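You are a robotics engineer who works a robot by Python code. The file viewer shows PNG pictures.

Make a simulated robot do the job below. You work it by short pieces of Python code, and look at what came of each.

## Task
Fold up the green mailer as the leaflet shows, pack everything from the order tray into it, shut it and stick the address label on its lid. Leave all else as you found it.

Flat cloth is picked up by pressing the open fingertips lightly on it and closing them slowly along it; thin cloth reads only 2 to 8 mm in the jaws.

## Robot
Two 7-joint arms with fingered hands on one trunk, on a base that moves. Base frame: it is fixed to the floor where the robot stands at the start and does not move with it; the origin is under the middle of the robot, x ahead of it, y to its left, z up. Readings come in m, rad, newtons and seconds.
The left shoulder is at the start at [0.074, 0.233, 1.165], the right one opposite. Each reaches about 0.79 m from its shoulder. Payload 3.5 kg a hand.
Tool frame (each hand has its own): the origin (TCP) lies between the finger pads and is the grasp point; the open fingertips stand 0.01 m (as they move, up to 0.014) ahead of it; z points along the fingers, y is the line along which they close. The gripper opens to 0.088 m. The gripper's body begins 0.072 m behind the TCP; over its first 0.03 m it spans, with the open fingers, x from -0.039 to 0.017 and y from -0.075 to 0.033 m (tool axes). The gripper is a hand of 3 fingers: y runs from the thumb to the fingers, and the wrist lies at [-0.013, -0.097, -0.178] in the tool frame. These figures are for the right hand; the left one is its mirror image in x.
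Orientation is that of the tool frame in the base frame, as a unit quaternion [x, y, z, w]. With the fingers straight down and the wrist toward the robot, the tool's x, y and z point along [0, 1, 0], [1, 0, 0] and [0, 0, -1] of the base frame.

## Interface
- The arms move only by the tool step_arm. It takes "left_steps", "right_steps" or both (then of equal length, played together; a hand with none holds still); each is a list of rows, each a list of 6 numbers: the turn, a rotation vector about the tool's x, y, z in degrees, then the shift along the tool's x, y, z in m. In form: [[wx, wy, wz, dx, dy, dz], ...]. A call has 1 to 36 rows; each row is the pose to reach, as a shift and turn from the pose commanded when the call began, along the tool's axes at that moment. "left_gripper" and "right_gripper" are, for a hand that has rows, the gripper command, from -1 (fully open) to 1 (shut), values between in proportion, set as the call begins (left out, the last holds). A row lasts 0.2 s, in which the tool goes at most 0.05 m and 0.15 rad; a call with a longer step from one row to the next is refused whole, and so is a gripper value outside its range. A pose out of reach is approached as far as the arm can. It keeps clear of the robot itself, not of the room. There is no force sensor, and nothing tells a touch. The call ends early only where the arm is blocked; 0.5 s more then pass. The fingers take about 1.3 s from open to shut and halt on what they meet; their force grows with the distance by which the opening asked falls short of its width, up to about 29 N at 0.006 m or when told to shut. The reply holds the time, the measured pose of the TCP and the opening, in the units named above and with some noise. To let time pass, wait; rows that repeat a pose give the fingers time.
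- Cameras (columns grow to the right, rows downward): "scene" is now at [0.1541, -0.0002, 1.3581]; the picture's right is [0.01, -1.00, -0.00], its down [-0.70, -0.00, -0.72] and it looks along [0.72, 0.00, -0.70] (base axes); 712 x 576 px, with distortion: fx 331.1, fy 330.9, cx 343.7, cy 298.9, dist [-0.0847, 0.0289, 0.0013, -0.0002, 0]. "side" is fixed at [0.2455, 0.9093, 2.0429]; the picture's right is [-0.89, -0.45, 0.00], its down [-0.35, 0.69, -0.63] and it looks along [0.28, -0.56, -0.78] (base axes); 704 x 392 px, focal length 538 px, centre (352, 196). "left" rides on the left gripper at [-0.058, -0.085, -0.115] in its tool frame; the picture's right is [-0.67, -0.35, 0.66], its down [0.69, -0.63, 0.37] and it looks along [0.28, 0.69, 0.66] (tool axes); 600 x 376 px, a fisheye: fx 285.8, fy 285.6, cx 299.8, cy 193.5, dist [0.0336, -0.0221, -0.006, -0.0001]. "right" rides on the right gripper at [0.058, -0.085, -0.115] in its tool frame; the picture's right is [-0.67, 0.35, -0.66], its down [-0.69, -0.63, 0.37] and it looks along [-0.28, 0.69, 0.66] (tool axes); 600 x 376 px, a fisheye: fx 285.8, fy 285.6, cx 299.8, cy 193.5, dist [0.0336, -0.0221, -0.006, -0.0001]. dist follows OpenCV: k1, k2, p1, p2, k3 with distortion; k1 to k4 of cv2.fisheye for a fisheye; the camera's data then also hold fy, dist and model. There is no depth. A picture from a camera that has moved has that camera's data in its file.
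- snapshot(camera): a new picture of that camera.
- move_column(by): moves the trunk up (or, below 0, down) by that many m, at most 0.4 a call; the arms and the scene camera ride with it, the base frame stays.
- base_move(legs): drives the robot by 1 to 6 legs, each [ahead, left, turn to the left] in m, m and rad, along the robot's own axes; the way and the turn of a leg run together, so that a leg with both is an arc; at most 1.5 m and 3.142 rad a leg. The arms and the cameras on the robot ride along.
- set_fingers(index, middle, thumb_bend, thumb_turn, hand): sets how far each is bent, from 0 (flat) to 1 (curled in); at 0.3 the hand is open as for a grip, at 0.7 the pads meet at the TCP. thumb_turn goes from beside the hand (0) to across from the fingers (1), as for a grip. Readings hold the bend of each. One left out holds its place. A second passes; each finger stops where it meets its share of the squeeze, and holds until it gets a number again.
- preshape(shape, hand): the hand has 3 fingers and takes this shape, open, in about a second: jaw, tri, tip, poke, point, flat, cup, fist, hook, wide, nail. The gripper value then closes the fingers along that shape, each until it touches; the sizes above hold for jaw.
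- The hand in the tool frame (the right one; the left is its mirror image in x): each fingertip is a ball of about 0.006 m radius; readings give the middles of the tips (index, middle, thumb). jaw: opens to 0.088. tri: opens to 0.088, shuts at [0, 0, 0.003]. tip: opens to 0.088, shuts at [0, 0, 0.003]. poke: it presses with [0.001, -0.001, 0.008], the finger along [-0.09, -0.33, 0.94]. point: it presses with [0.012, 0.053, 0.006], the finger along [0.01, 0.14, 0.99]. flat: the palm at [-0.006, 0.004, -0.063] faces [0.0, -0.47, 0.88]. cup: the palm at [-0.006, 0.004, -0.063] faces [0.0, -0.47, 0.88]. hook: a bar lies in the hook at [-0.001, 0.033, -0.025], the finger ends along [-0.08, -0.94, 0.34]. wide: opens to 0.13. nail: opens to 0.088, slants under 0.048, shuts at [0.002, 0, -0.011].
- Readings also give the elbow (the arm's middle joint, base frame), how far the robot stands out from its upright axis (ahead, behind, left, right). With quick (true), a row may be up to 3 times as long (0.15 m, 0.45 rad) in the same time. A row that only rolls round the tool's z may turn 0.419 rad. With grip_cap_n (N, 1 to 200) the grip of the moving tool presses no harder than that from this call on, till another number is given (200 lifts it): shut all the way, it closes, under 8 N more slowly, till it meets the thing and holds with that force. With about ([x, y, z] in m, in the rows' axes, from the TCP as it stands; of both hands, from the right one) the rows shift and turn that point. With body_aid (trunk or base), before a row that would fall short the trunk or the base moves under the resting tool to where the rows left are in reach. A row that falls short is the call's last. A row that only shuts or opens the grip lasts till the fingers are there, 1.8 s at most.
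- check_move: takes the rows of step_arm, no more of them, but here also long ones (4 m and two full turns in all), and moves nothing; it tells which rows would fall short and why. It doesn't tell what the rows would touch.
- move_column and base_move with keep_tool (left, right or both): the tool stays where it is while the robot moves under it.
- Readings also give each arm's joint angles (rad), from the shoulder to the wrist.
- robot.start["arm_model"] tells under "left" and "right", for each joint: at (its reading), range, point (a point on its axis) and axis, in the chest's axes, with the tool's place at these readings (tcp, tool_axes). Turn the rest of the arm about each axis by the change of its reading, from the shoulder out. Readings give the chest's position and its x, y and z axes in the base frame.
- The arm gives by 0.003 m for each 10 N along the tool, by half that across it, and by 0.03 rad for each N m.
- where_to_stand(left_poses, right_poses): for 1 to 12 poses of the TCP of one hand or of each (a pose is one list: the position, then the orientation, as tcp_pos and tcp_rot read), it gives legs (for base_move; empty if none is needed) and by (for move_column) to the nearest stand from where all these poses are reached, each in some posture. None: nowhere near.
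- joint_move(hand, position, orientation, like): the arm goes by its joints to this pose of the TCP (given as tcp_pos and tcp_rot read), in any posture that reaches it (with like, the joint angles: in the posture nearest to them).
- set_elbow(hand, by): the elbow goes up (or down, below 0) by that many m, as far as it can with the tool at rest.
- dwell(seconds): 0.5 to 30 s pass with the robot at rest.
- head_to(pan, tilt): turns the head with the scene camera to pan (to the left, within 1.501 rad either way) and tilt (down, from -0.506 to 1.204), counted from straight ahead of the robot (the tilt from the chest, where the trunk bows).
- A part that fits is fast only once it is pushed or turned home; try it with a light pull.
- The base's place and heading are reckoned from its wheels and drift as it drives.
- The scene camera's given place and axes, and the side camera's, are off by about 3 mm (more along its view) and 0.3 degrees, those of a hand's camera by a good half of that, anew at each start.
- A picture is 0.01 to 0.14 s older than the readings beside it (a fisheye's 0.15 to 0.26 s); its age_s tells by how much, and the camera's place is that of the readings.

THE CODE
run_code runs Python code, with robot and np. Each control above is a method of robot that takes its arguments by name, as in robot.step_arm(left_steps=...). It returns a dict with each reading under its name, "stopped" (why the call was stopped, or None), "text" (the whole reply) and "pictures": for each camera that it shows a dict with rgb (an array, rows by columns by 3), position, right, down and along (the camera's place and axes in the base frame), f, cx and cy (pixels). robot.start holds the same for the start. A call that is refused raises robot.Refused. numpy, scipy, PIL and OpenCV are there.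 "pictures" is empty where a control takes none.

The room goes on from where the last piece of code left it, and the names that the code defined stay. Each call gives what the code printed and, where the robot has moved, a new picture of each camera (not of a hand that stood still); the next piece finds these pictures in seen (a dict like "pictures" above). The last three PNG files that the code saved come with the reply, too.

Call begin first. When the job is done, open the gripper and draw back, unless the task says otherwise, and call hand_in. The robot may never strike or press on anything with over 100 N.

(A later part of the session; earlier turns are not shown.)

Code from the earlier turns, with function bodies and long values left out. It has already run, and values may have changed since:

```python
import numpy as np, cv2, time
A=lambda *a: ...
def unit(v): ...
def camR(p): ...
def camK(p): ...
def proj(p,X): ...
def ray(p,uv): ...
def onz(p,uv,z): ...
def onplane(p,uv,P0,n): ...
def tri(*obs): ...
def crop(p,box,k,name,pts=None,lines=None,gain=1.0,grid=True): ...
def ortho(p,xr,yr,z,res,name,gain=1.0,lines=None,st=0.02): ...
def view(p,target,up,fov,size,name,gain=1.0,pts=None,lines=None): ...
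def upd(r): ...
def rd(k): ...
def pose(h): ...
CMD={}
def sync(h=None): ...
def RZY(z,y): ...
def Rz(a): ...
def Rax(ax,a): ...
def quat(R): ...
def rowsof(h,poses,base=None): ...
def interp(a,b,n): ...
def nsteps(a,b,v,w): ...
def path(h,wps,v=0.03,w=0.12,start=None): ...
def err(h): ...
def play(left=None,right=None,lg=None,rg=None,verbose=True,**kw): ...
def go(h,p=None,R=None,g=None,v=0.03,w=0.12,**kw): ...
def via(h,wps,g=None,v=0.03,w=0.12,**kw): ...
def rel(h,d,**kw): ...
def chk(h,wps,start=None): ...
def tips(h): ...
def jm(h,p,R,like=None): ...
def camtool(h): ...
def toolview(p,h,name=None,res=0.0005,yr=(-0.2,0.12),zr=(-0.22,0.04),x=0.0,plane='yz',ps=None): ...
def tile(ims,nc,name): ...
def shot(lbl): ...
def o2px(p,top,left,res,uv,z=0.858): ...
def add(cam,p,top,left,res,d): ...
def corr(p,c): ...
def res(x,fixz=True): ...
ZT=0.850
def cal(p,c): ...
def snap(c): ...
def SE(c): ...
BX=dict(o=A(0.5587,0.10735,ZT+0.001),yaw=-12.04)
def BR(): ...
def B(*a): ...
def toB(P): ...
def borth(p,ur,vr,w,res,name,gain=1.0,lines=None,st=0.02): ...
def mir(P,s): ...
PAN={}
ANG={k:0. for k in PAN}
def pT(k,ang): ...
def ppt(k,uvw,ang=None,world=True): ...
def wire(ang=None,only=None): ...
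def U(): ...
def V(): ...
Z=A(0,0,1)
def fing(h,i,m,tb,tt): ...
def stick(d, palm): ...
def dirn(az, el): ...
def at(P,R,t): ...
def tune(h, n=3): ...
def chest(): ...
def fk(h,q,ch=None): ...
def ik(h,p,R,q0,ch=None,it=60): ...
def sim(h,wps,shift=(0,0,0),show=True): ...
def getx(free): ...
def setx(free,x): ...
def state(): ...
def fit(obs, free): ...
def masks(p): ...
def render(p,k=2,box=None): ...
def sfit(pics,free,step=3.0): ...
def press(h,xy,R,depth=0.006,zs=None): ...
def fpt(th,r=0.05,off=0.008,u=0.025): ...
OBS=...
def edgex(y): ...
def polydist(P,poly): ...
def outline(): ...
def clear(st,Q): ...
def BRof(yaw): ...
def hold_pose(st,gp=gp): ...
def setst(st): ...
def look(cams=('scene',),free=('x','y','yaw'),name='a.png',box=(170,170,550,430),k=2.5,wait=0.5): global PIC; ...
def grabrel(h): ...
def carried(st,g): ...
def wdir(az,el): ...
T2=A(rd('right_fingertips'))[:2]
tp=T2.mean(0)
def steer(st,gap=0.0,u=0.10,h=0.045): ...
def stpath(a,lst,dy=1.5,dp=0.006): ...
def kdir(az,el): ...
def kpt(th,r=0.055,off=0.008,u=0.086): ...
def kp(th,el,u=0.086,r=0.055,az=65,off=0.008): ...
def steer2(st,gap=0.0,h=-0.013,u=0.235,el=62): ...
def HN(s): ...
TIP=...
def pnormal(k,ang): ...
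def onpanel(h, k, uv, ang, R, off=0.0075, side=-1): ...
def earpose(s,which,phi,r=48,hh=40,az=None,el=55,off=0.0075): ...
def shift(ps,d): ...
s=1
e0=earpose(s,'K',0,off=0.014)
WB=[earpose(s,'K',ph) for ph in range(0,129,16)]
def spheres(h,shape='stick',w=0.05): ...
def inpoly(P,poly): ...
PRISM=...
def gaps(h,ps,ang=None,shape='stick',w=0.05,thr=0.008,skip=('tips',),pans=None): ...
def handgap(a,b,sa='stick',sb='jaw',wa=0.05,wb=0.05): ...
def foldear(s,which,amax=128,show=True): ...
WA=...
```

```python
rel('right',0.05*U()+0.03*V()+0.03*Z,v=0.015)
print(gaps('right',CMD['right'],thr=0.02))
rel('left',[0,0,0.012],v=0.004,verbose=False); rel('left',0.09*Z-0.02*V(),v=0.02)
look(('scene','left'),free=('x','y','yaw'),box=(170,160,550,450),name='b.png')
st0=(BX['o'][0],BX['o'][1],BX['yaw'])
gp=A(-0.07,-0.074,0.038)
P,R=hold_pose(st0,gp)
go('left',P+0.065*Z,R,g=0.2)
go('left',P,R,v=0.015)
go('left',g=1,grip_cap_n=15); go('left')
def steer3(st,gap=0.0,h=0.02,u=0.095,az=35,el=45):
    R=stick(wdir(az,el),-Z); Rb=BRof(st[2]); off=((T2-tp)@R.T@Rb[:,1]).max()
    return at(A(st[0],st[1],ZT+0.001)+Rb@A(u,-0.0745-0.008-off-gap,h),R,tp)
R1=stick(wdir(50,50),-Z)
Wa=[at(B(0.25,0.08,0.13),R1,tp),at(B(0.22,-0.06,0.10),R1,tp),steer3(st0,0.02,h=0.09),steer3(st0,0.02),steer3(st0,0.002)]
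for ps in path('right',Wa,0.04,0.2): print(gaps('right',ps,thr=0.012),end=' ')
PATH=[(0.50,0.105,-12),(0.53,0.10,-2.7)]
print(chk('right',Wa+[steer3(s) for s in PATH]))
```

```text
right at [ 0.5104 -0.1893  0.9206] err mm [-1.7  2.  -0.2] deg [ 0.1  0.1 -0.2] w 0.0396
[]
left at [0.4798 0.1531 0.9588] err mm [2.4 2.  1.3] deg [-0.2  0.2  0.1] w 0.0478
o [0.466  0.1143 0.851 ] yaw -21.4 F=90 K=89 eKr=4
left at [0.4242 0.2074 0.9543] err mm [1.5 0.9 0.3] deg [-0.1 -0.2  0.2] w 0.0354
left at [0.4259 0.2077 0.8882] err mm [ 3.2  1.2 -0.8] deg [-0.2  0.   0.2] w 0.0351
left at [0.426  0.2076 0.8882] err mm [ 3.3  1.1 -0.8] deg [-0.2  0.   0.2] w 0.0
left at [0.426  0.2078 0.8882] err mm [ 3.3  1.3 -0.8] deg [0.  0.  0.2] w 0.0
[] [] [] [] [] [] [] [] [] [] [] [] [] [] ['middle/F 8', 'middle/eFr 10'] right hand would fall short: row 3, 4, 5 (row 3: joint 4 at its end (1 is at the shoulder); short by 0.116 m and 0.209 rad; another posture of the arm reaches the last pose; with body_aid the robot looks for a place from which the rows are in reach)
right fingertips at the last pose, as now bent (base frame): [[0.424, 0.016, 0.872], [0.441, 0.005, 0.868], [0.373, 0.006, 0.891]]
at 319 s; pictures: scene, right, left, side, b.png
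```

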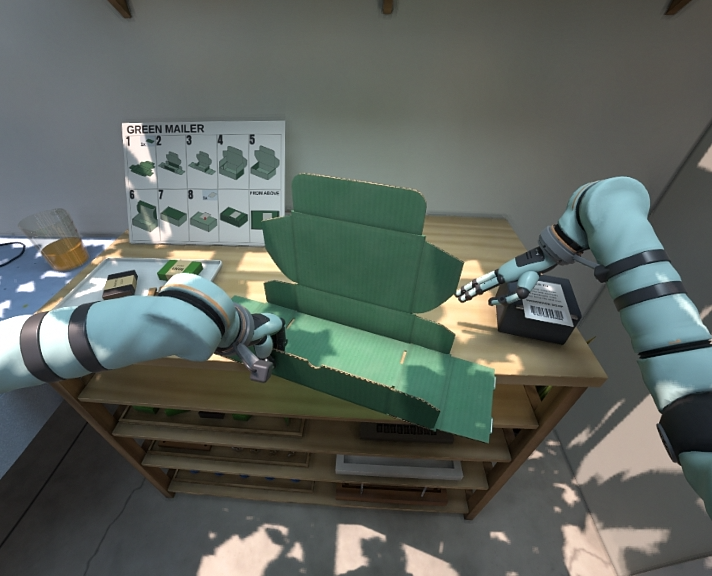

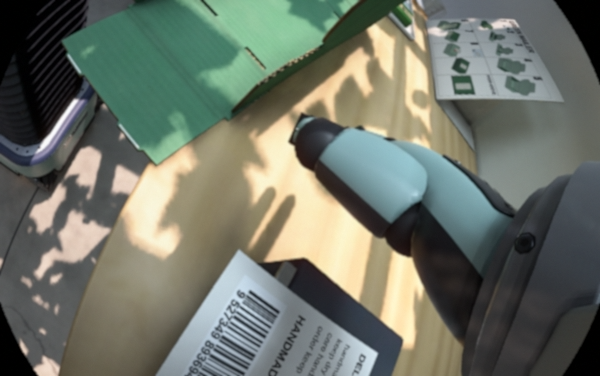

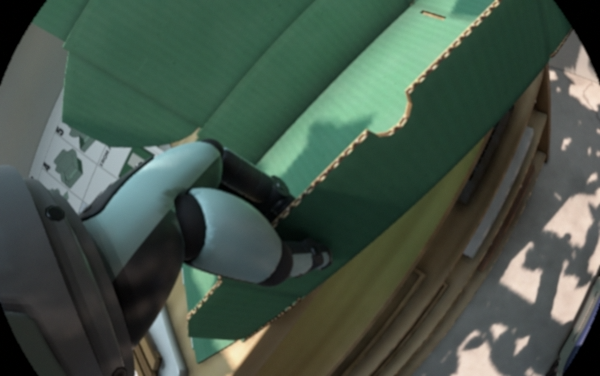

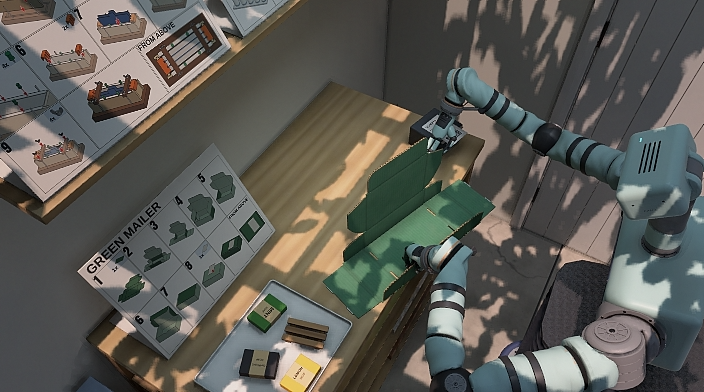

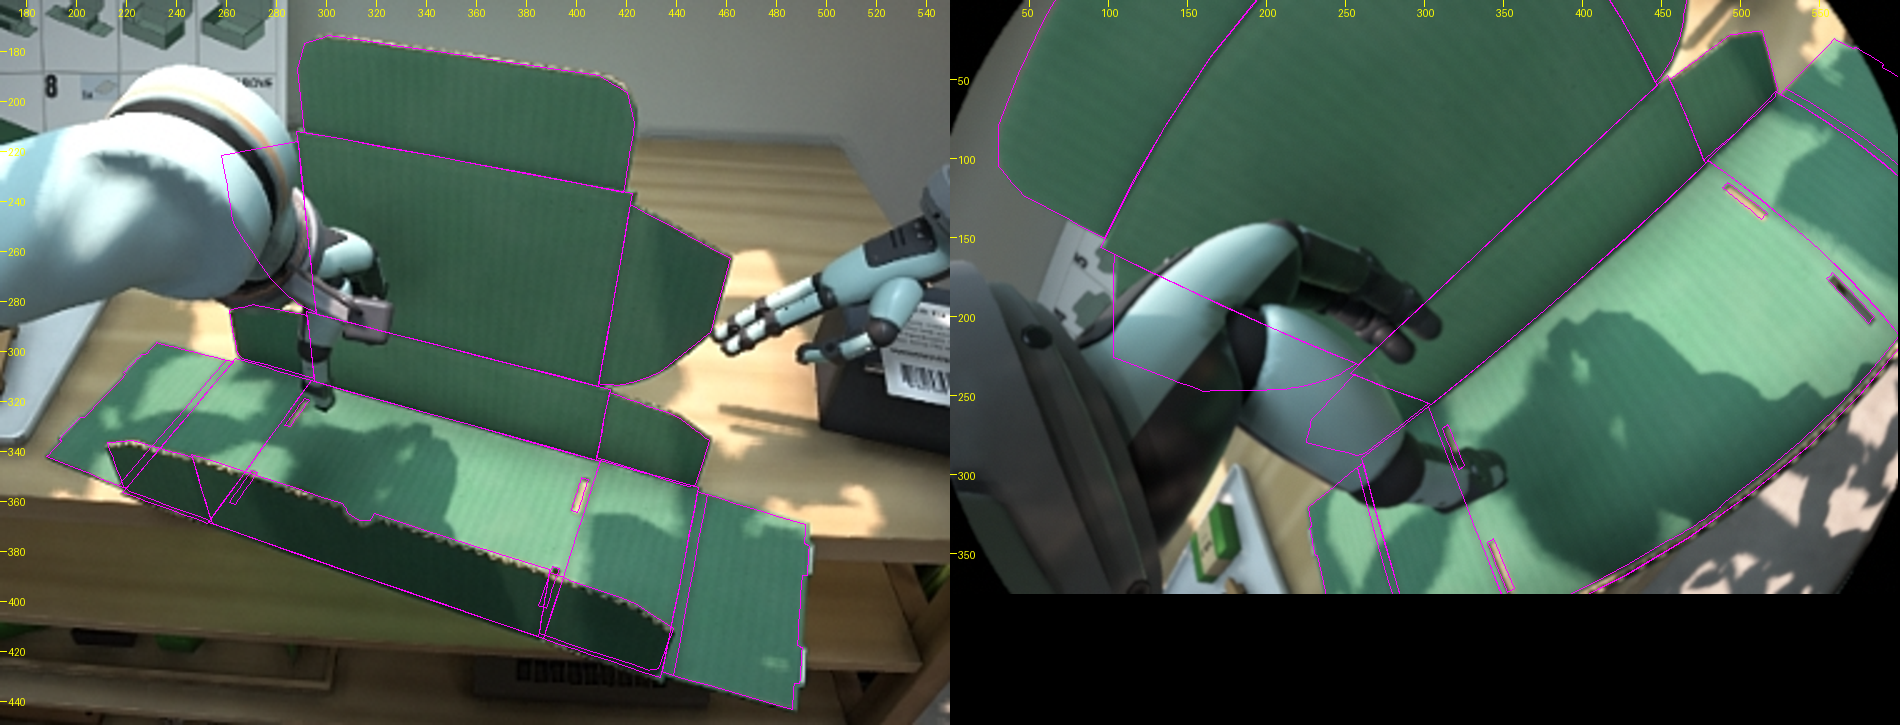

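```python
Wa=[at(B(0.25,0.08,0.13),R1,tp),at(B(0.25,-0.05,0.05),stick(wdir(50,62),-Z),tp),steer2(st0,0.018,h=0.03),steer2(st0,0.018),steer2(st0,0.002)]
for ps in path('right',Wa,0.04,0.2): print(gaps('right',ps,thr=0.012),end=' ')
PATH=[(0.48,0.105,-12),(0.492,0.10,-2.7)]
t=chk('right',Wa+[steer2(s) for s in PATH]); print(t)
if t.startswith('every'):
    via('right',Wa[:3],v=0.025); via('right',Wa[3:],v=0.012)
    sp=stpath(st0,PATH)
    ok=play(left=[hold_pose(s,gp) for s in sp],right=[steer2(s) for s in sp])
    setst(PATH[-1]); st0=PATH[-1]
    Wa=[shift(CMD['right'],-0.02*V()),shift(CMD['right'],-0.025*V()+0.035*Z),steer3(st0,0.02,el=55),steer3(st0,0.001,el=55)]
    for ps in path('right',Wa,0.04,0.2): print(gaps('right',ps,thr=0.012),end=' ')
    t=chk('right',Wa); print(t)
    if t.startswith('every'):
        via('right',Wa,v=0.02)
        sp=stpath(st0,[(0.53,0.10,-2.7)])
        play(left=[hold_pose(s,gp) for s in sp],right=[steer3(s,el=55) for s in sp]); setst(sp[-1])
    look(('scene',),box=(170,130,550,420))
```

```text
[] [] [] [] [] [] [] [] [] [] [] [] ['middle/Ir 5'] right hand would fall short: row 3, 4 (row 3: joint 4 at its end (1 is at the shoulder); short by 0.025 m and 0.017 rad; another posture of the arm reaches the last pose; with body_aid the robot looks for a place from which the rows are in reach)
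right fingertips at the last pose, as now bent (base frame): [[0.391, -0.125, 0.84], [0.408, -0.136, 0.834], [0.347, -0.134, 0.872]]
at 319 s; pictures: scene, side
```

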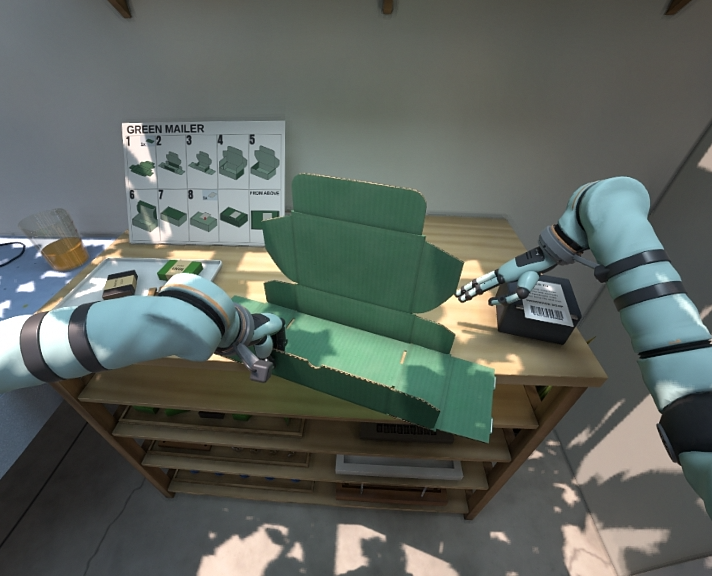

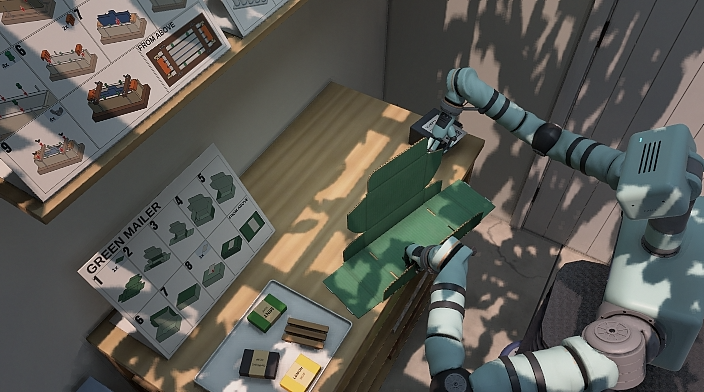

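```python
def steer2(st,gap=0.0,h=-0.013,u=0.235,el=66,az=65):
    d=wdir(az,el); R=stick(d,-Z); Rb=BRof(st[2])
    C=(T2-tp)@R.T; C=C+np.outer((-h-C[:,2])/d[2],d); off=(C@Rb[:,1]).max()
    return at(A(st[0],st[1],ZT+0.001)+Rb@A(u,-0.069-0.008-off-gap,h),R,tp)
Wa=[at(B(0.25,0.08,0.13),R1,tp),at(B(0.25,-0.05,0.05),stick(wdir(65,66),-Z),tp),steer2(st0,0.014,h=0.025),steer2(st0,0.014),steer2(st0,0.002)]
for ps in path('right',Wa,0.04,0.2): print(gaps('right',ps,thr=0.012),end=' ')
PATH=[(0.48,0.105,-12),(0.492,0.10,-2.7)]
t=chk('right',Wa+[steer2(s) for s in PATH]); print(t)
if t.startswith('every'):
    via('right',Wa[:3],v=0.025); via('right',Wa[3:],v=0.012)
    sp=stpath(st0,PATH)
    ok=play(left=[hold_pose(s,gp) for s in sp],right=[steer2(s) for s in sp])
    setst(PATH[-1]); st0=PATH[-1]
    Wa=[shift(CMD['right'],-0.02*V()),shift(CMD['right'],-0.025*V()+0.035*Z),steer3(st0,0.02,el=55,az=45),steer3(st0,0.001,el=55,az=45)]
    for ps in path('right',Wa,0.04,0.2): print(gaps('right',ps,thr=0.012),end=' ')
    t=chk('right',Wa); print(t)
    if t.startswith('every'):
        via('right',Wa,v=0.02)
        sp=stpath(st0,[(0.53,0.10,-2.7)])
        play(left=[hold_pose(s,gp) for s in sp],right=[steer3(s,el=55,az=45) for s in sp]); setst(sp[-1])
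    look(('scene',),box=(170,130,550,420))
```

```text
[] [] [] [] [] [] [] [] [] [] [] ['middle/Ir 3'] every row is in reach
right fingertips at the last pose, as now bent (base frame): [[0.386, -0.129, 0.841], [0.405, -0.131, 0.834], [0.351, -0.154, 0.875]]
right at [ 0.2485 -0.1433  0.8893] err mm [-1.6  2.9  0.9] deg [-0.2 -0.1  0. ] w 0.0398
right at [ 0.2619 -0.1492  0.8519] err mm [-0.3  1.7  1.5] deg [-0.1 -0.   0. ] w 0.0399
left at [0.4233 0.175  0.8883] err mm [ 1.9  1.6 -0.7] deg [ 0.   0.2 -0.1] w 0.0
right at [ 0.3604 -0.2082  0.8485] err mm [-0.4  1.3 -1.9] deg [-0.1 -0.   0.1] w 0.0399
[] [] [] [] [] [] ['middle/F 8', 'middle/eFr 9'] every row is in reach
right fingertips at the last pose, as now bent (base frame): [[0.384, 0.014, 0.873], [0.402, 0.006, 0.868], [0.339, -0.001, 0.899]]
right at [ 0.3325 -0.0535  0.8651] err mm [-0.9 -0.6 -1.6] deg [-0.3  0.2  0.1] w 0.0395
left at [0.4617 0.175  0.8881] err mm [ 2.3  1.6 -0.9] deg [-0.2  0.2 -0.2] w 0.0
right at [ 0.3723 -0.053   0.8677] err mm [-0.1 -0.1  1. ] deg [-0.1  0.1 -0.1] w 0.0395
o [0.5344 0.1024 0.851 ] yaw -1.0 F=90 K=89 eKr=4
at 333 s; pictures: scene, right, left, side, a.png
```

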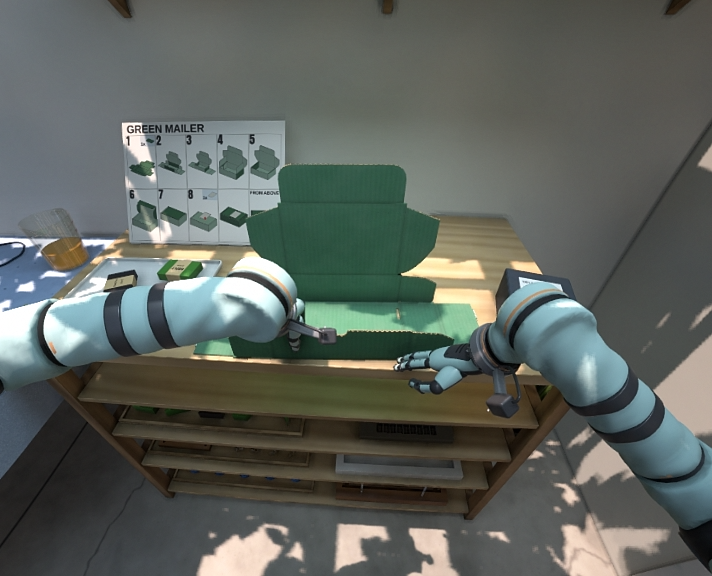

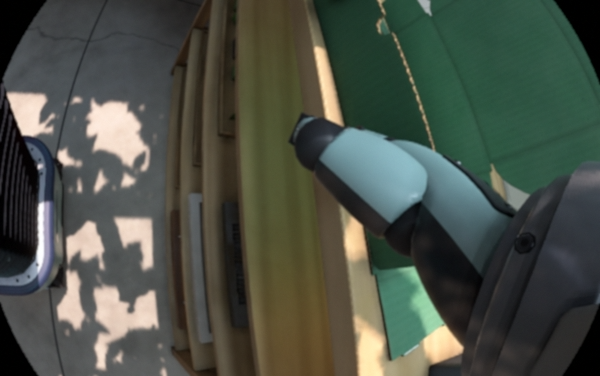

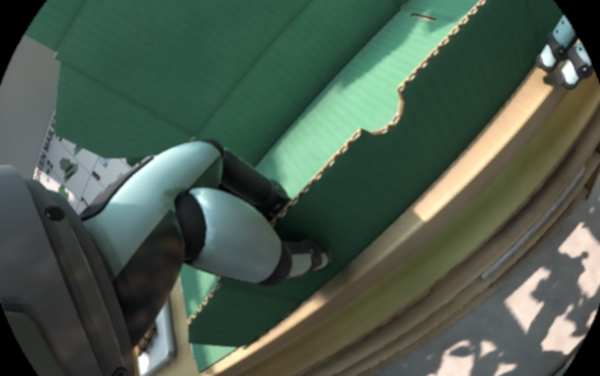

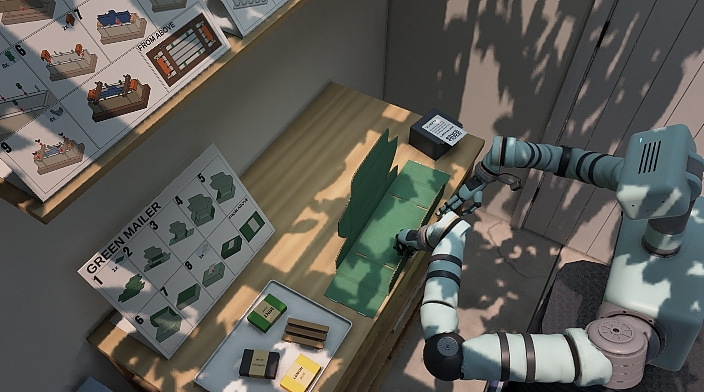

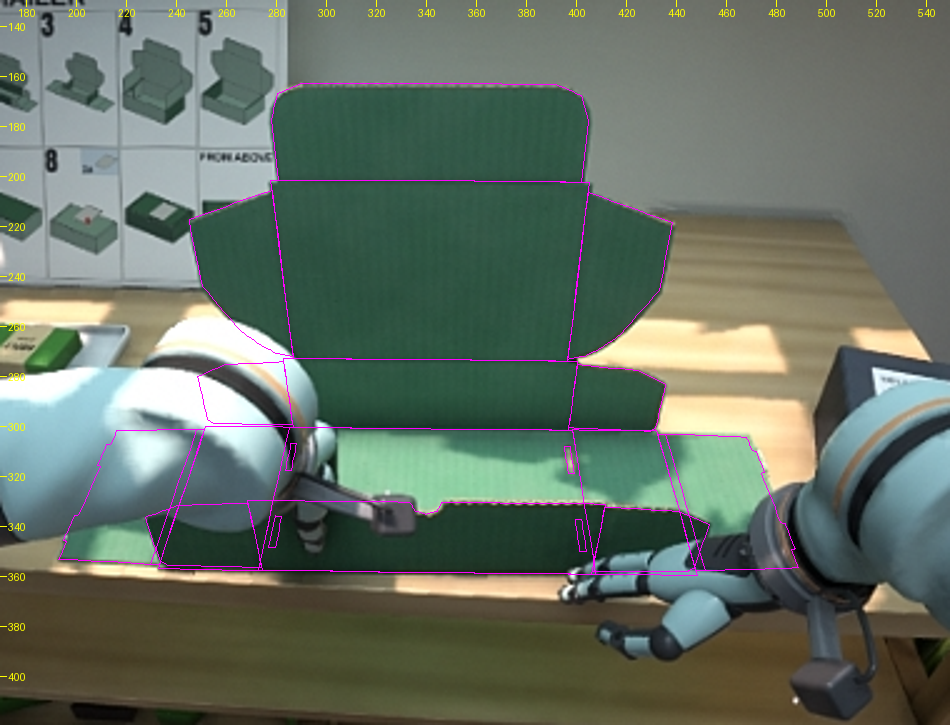

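```python
rel('right',-0.025*V()+0.07*U(),v=0.02)
go('left',g=0.2); go('left',verbose=False)
rel('left',[0,0,0.06],v=0.015)
RL=RZY(-Z,dirn(-20,0))@Rax([1,0,0],-0.8)
via('left',[(B(0.035,-0.003,0.10),RL)],g=-1,grip_cap_n=200)
print(gaps('left',(B(0.035,-0.003,0.01),RL),shape='jaw',w=0.088,thr=0.015))
go('left',B(0.035,-0.003,0.024),RL,v=0.015); tune('left')
for z in np.arange(0.866,0.849,-0.002):
    P=B(0.035,-0.003,0); P[2]=z
    go('left',P,RL,verbose=False); e=err('left')
    print('%.3f'%z,pose('left')[0][2],(e[0]*1000).round(1),e[1].round(1),(A(rd('left_fingertips'))[:,1:]*1000).ravel(),rd('left_bend'),rd('chest position')[2])
```

```text
right at [ 0.3438 -0.1224  0.864 ] err mm [-2.4  0.1 -2.7] deg [-0.1 -0.  -0.1] w 0.0395
left at [0.4616 0.1748 0.8882] err mm [ 2.2  1.4 -0.8] deg [-0.2  0.2 -0.1] w 0.0347
left at [0.4604 0.1745 0.948 ] err mm [ 1.   1.1 -1. ] deg [-0.2  0.2 -0.1] w 0.0347
left at [0.533  0.0671 0.9507] err mm [ 2.2 -0.3 -0.3] deg [ 0.1  0.2 -0.1] w 0.0823
['fing/base 11', 'fing/K 13', 'fing/table 13']
left at [0.5326 0.0665 0.8744] err mm [ 1.8 -0.9 -0.6] deg [ 0.1 -0.   0. ] w 0.0823
tune left [ 1.6 -0.4  0.3] [ 0.09 -0.04  0.04]
0.866 0.8662 [-1.2  1.6  0.2] [-0.4 -0.   0. ] [ 48.8   2.7  50.2   2.6 -49.6   1. ] [0.3, 0.3, 0.35, 0.97] 1.0913
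0.864 0.8632 [-0.1  1.6 -0.8] [-0.3  0.   0. ] [ 48.8   2.7  50.2   2.6 -49.6   1. ] [0.3, 0.3, 0.35, 0.97] 1.0913
0.862 0.8617 [ 0.2  0.7 -0.3] [-0.3 -0.1  0.2] [ 48.8   2.7  50.2   2.6 -49.6   1. ] [0.3, 0.3, 0.35, 0.97] 1.0913
0.860 0.8613 [0.2 0.7 1.3] [-0.3 -0.4  0. ] [ 48.8   2.7  50.2   2.6 -49.6   1. ] [0.3, 0.3, 0.35, 0.97] 1.0916
0.858 0.861 [0.9 0.5 3. ] [-0.5 -0.3  0. ] [ 48.8   2.7  50.2   2.6 -49.6   1. ] [0.3, 0.3, 0.35, 0.97] 1.0916
0.856 0.859 [ 0.  -0.1  3. ] [-0.6 -0.6  0. ] [ 48.8   2.7  50.8   2.7 -49.6   1. ] [0.3, 0.3, 0.35, 0.97] 1.0912
0.854 0.8588 [ 0.  -0.2  4.8] [-0.6 -0.8  0.1] [ 48.8   2.7  50.8   2.7 -50.5   0.9] [0.3, 0.3, 0.35, 0.98] 1.0912
0.852 0.861 [-1.4  1.1  9. ] [-0.7 -0.9 -0.1] [ 48.8   2.7  50.8   2.7 -48.6   0. ] [0.3, 0.29, 0.38, 0.98] 1.0912
0.850 0.8608 [-1.3  0.8 10.8] [-0.6 -0.7 -0.1] [ 48.8   2.7  50.8   2.7 -48.6   0. ] [0.3, 0.29, 0.38, 0.97] 1.0913
at 347 s; pictures: scene, right, left, side
```

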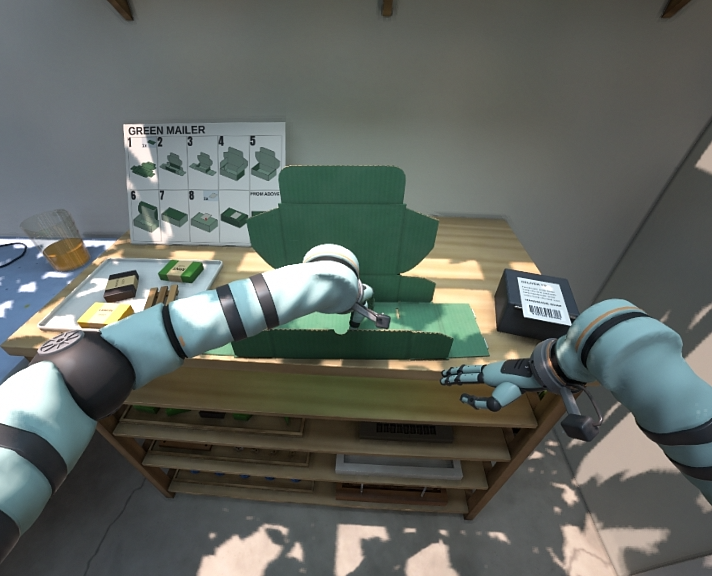

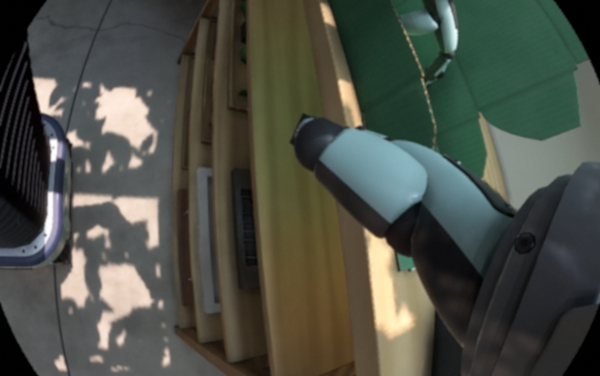

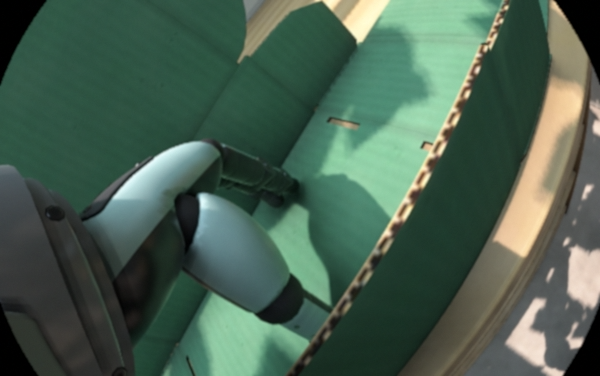

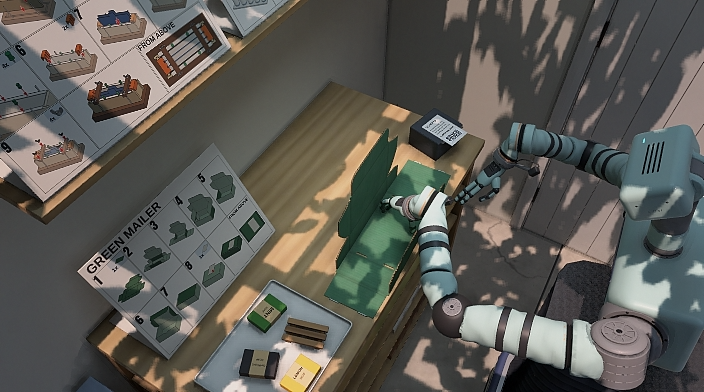

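```python
rel('left',[0,0,0.002],verbose=False)
look(('scene','left'),box=(170,200,550,420),name='b.png',wait=0)
s=1
e0=earpose(s,'F',0,off=0.02,az=45)
via('right',[shift(e0,0.02*Z),e0],v=0.02)
for ph in (0,10,20,30,45):
    go('right',*earpose(s,'F',ph,az=45),v=0.006)
ANG['eFr']=45
look(('scene','left'),free=None,box=(170,200,550,420))
```

```text
o [0.5312 0.1026 0.851 ] yaw -0.5 F=90 K=89 eKr=4
right at [ 0.3639 -0.1163  0.8867] err mm [-1.8  1.9 -0.8] deg [-0.1  0.1  0.4] w 0.0396
right at [ 0.3763 -0.1166  0.8883] err mm [-1.9  1.7  0.8] deg [-0.1  0.1  0.4] w 0.0396
right at [ 0.3866 -0.1182  0.8877] err mm [-1.   2.1  0.2] deg [-0.  0.  0.] w 0.0398
right at [ 0.3963 -0.1191  0.8878] err mm [-1.1  1.4  0.3] deg [-0.2  0.2 -0.1] w 0.0398
right at [ 0.4047 -0.1165  0.8867] err mm [-2.5  2.1 -0.8] deg [-0.1  0.2 -0.1] w 0.0398
right at [ 0.4189 -0.1117  0.8876] err mm [-2.   0.5  0.1] deg [-0.1  0.1 -0.2] w 0.0398
at 359 s; pictures: scene, right, side, b.png, a.png
```

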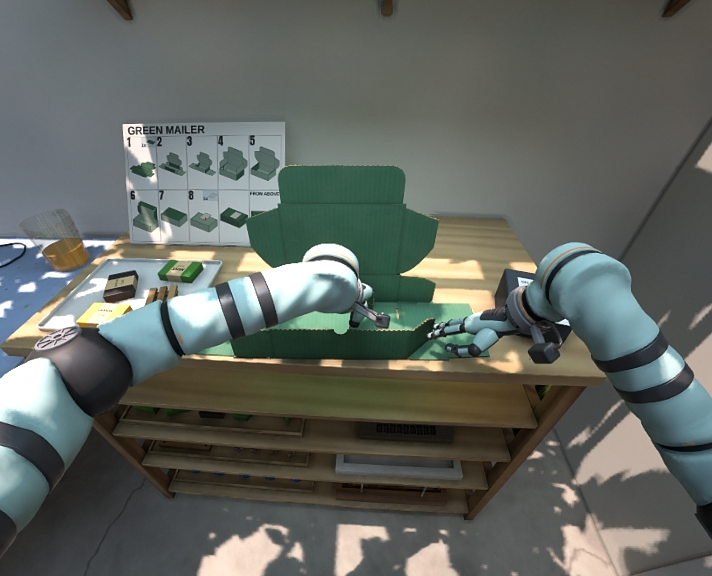

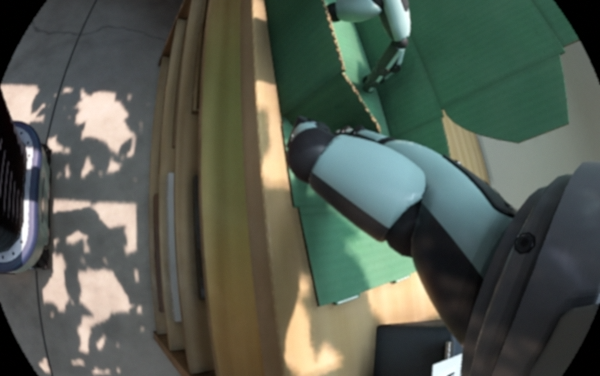

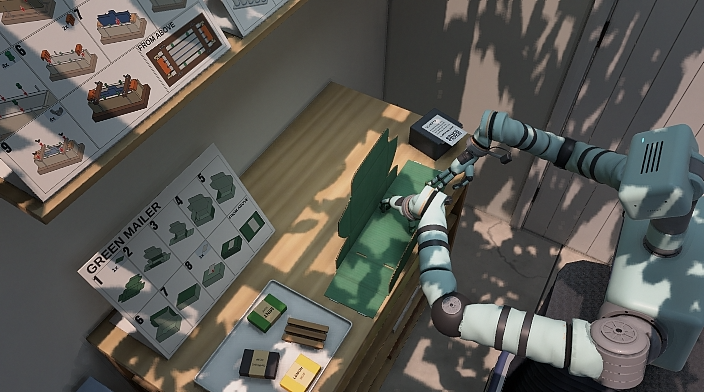

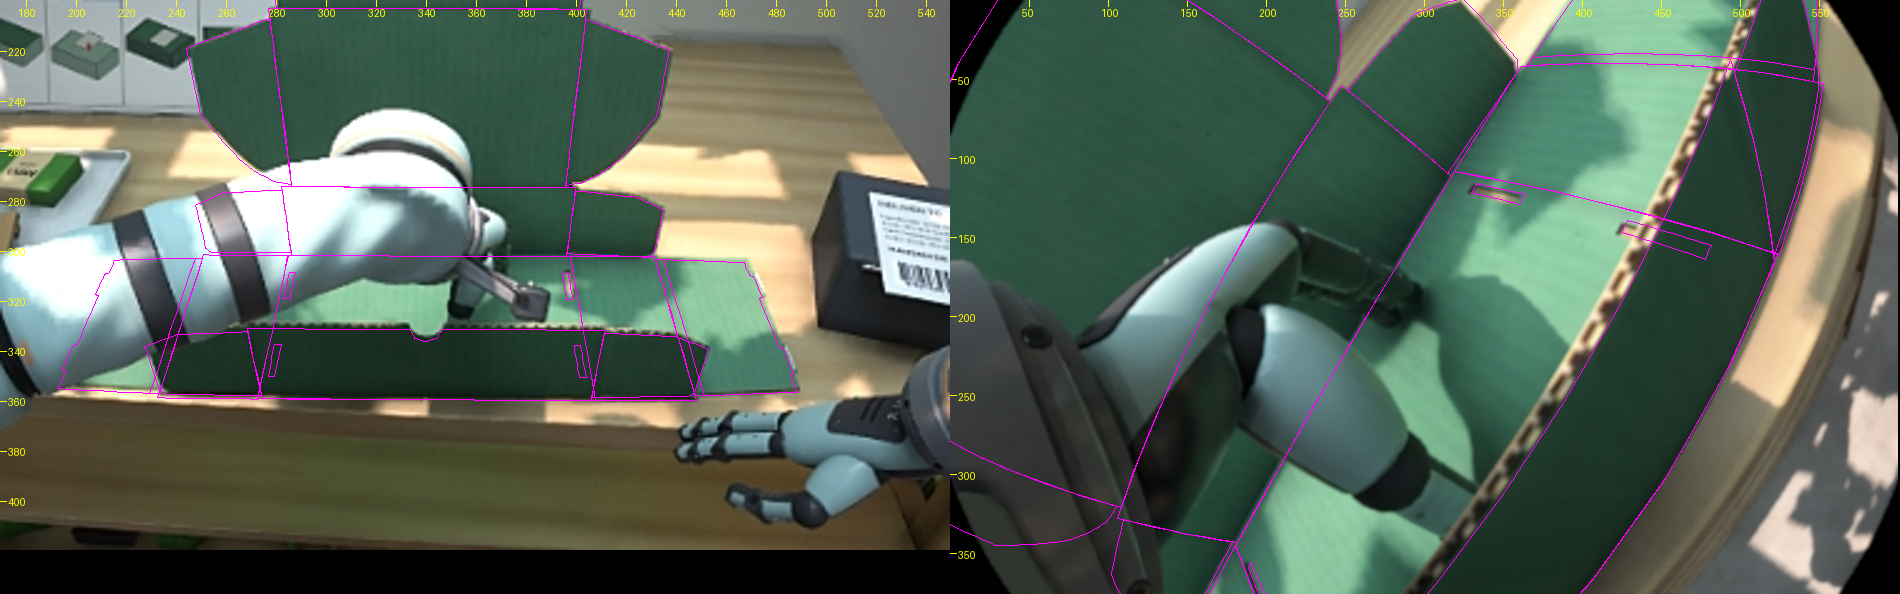

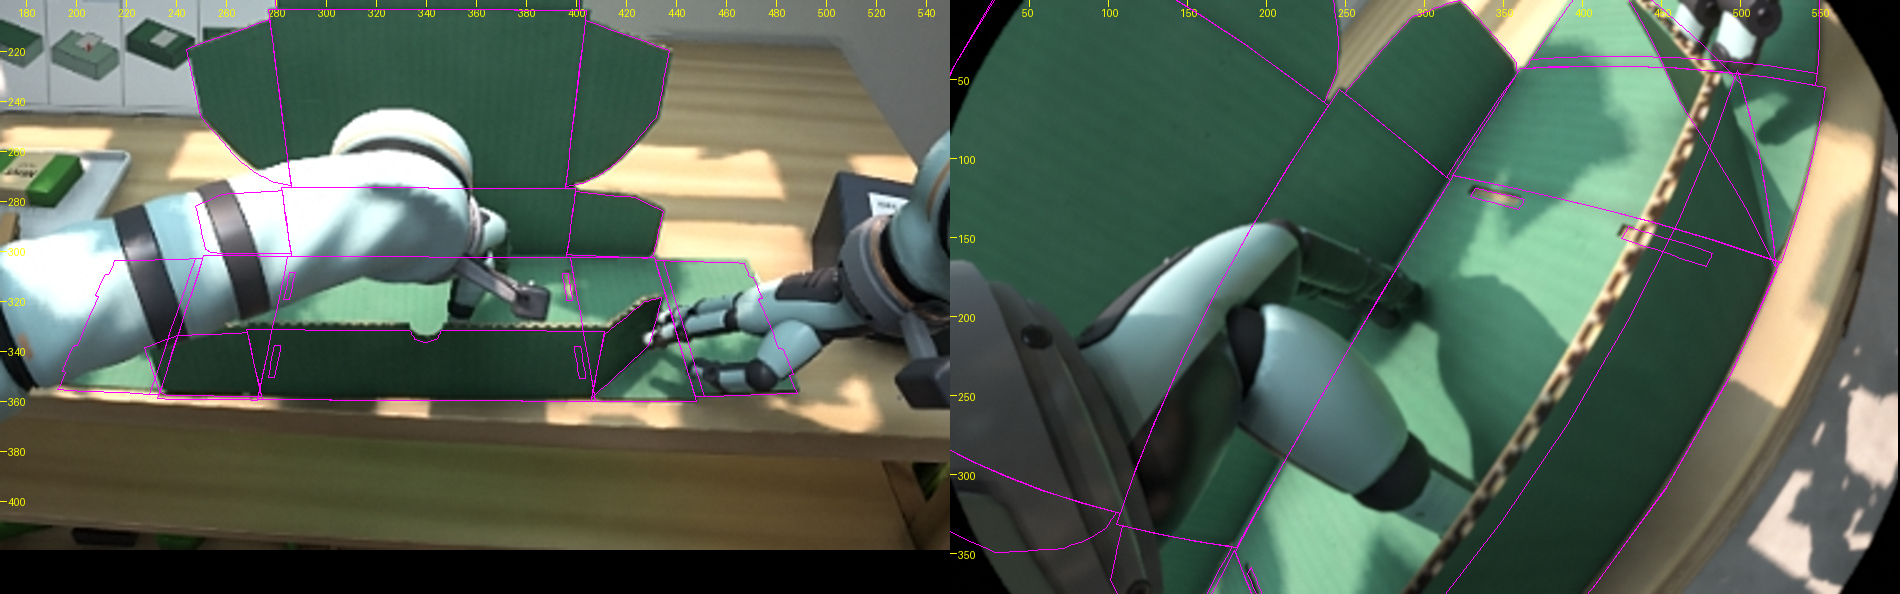

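```python
ANG['F']=92
def earpose(s,which,phi,r=48,hh=40,az=None,el=55,off=0.0075):
    k='e'+which+('r' if s>0 else 'l')
    if az is None: az=80 if which=='K' else 45+np.clip((phi-45)/65,0,1)*30
    R=stick(dirn(s*az,el),-Z)
    return onpanel(HN(s),k,(s*(113+r),(74.5+hh)*(1 if which=='K' else -1)),{k:phi},R,off)
print([handgap(earpose(1,'F',ph),CMD['left'],wb=0.088) for ph in (90,128)],gaps('right',earpose(1,'F',128),{'eFr':128}))
foldear(1,'F')
look(('scene','left'),free=None,box=(170,200,550,420),wait=1)
```

```text
['tips/fing 71', 'tips/fing 51'] ['index/eFr 4']
right at [ 0.4787 -0.0735  0.8852] err mm [-2.   0.3 -0.7] deg [-0.3 -0.2 -0.1] w 0.0409
right at [ 0.4392 -0.1122  0.8879] err mm [-2.7  0.7  1.7] deg [ 0.1 -0.2  0.1] w 0.0396
at 369 s; pictures: scene, right, side, b.png, a.png
```

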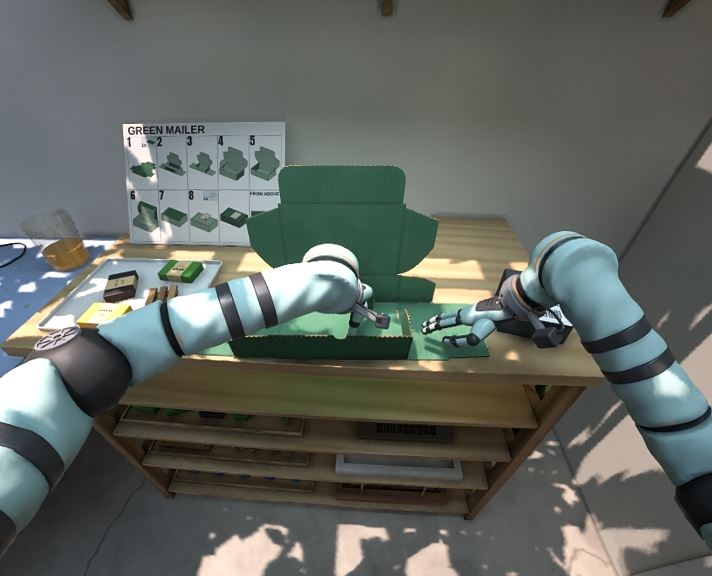

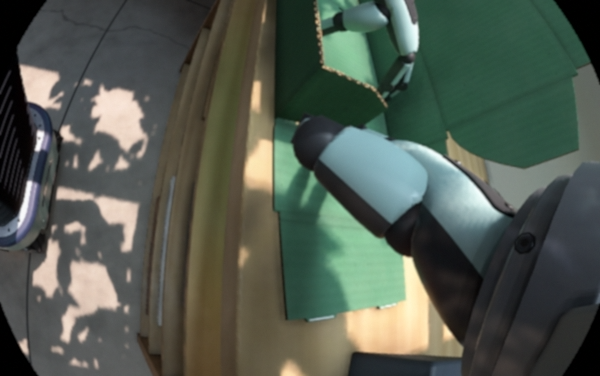

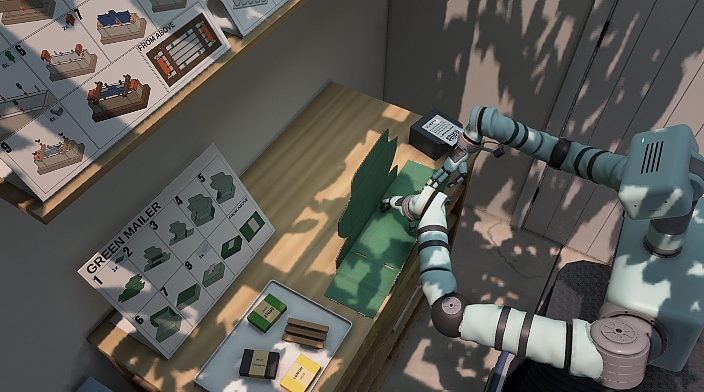

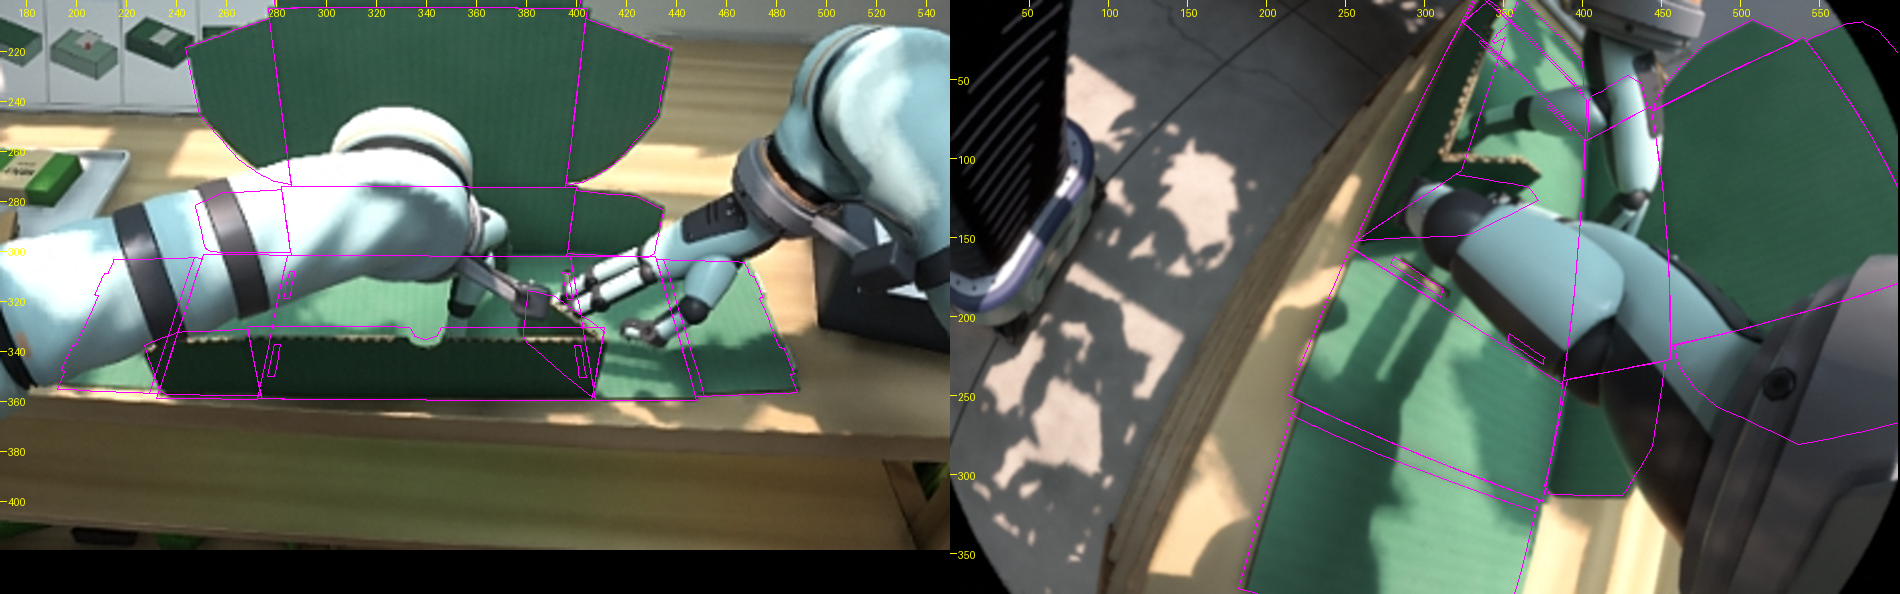

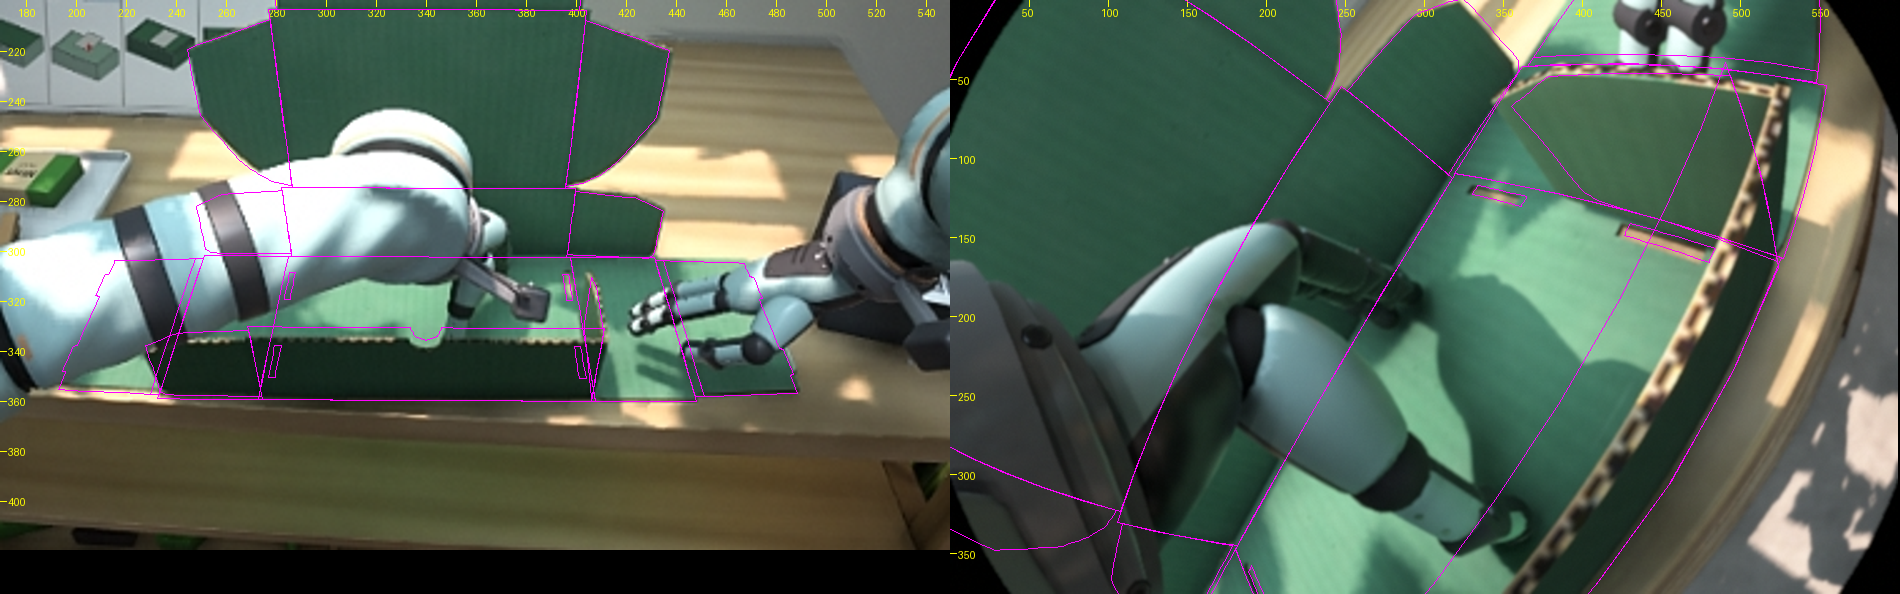

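```python
ANG['F']=84; ANG['eFr']=87
def earapproach(s,az=70):
    e0=earpose(s,'K',0,off=0.016,az=az,el=58)
    return [shift(e0,s*0.045*U()-0.09*V()+0.06*Z),shift(e0,s*0.038*U()-0.03*V()+0.045*Z),shift(e0,s*0.036*U()+0.02*Z),shift(e0,0.005*Z)]
WA=earapproach(1)
for ps in path('right',WA,0.03,0.2): print(gaps('right',ps,thr=0.012),end=' ')
print(chk('right',WA+[earpose(1,'K',ph,az=72,el=58) for ph in (0,30,60,90,128)]))
for ph in (0,30,60,90,128): print(gaps('right',earpose(1,'K',ph,az=72,el=58),{'eKr':ph}),handgap(earpose(1,'K',ph,az=72,el=58),CMD['left'],wb=0.088))
```

```text
[] [] [] [] [] [] [] [] [] [] ['index/eKr 10'] right hand would fall short: row 3, 4, 5 (row 3: the arm is stretched; short by 0.016 m and 0.0 rad; another posture of the arm reaches the last pose; with body_aid the robot looks for a place from which the rows are in reach)
right fingertips at the last pose, as now bent (base frame): [[0.549, 0.01, 0.895], [0.569, 0.011, 0.89], [0.514, -0.023, 0.923]]
['index/eKr -2'] tips/fing 100
['index/eKr 1'] tips/fing 96
['index/eKr 4'] tips/fing 79
['index/eKr 6'] tips/fing 52
['middle/eKr 7'] tips/fing 26
at 371 s; pictures: scene, side
```

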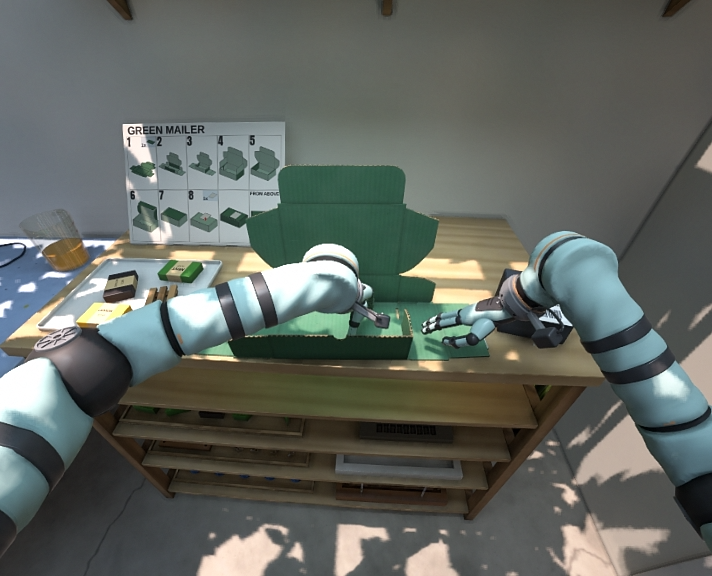

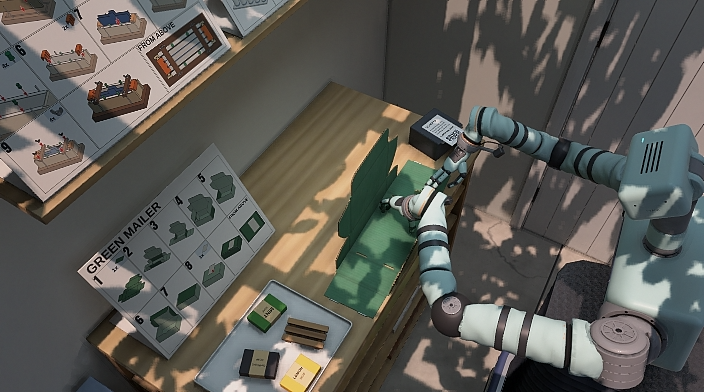

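```python
rel('left',[0,0,0.03],v=0.008)
rel('right',0.03*U()+0.03*Z,v=0.015)
r=upd(robot.base_move(legs=[[0.05,0,0]],keep_tool='both')); print(r['robot x, y, heading'],r['stands out'])
upd(robot.dwell(seconds=0.5)); print(err('left'),err('right')); sync()
look(('scene','left'),box=(170,170,550,450),name='b.png',wait=0)
def hold(s,u=0.035,v=-0.003,az=20,depth=0.008,pre=0.10):
    h=HN(-s); R=RZY(-Z,dirn(-s*az,0))@Rax([1,0,0],-0.8); P=B(s*u,v,0)
    if pre: go(h,P+pre*Z,R,g=-1,verbose=False,grip_cap_n=200)
    z0=ZHOLD[h]
    go(h,A(P[0],P[1],z0+0.01),R,v=0.015,verbose=False); go(h,A(P[0],P[1],z0-depth),R,v=0.004)
ZHOLD={'left':0.8612,'right':0.8612}
hold(1,pre=None)
WA=earapproach(1,az=75)
for ps in path('right',WA,0.03,0.2): print(gaps('right',ps,thr=0.012),end=' ')
t=chk('right',WA+[earpose(1,'K',ph) for ph in (0,30,60,90,128)]); print(t)
if t.startswith('every'):
    via('right',WA[:3],v=0.02); go('right',*WA[3],v=0.01)
    via('right',[earpose(1,'K',ph) for ph in (0,10,22)],v=0.005)
    ANG['eKr']=22
    look(('scene','left'),free=None,box=(170,200,550,450))
```

```text
left at [0.5323 0.0681 0.8822] err mm [1.5 0.7 0.2] deg [-0.4 -0.1  0.1] w 0.0819
right at [ 0.4389 -0.1427  0.9172] err mm [-2.8  0.2  1. ] deg [ 0.1 -0.1 -0. ] w 0.0398
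[-0.0493, 0.1011, -0.005] [0.647, 0.251, 0.346, 0.527]
(array([0.0001, 0.0002, 0.0009]), array([-0.2752, -0.0559,  0.106 ])) (array([-0.0035,  0.0012,  0.001 ]), array([ 0.0958, -0.0606, -0.0385]))
o [0.5311 0.1021 0.851 ] yaw -0.5 F=84 K=89 eFr=87 eKr=4
left at [0.5264 0.069  0.8607] err mm [-1.4  1.9  7.5] deg [-0.4 -0.7  0.1] w 0.0814
[] [] [] [] [] [] [] [] [] [] ['index/eKr 10'] every row is in reach
right fingertips at the last pose, as now bent (base frame): [[0.55, 0.006, 0.895], [0.569, 0.01, 0.89], [0.519, -0.032, 0.92]]
right at [ 0.6084 -0.1774  0.9116] err mm [ 0.5  1.3 -0. ] deg [ 0.  -0.1  0. ] w 0.0402
right at [ 0.609  -0.1418  0.8957] err mm [ 0.8  0.9 -0.9] deg [ 0.  -0.1  0. ] w 0.0402
right at [ 0.5871 -0.1464  0.8872] err mm [ 0.6  0.1 -0.4] deg [-0.3 -0.1 -0.2] w 0.0403
at 388 s; pictures: scene, right, left, side, b.png, a.png
```

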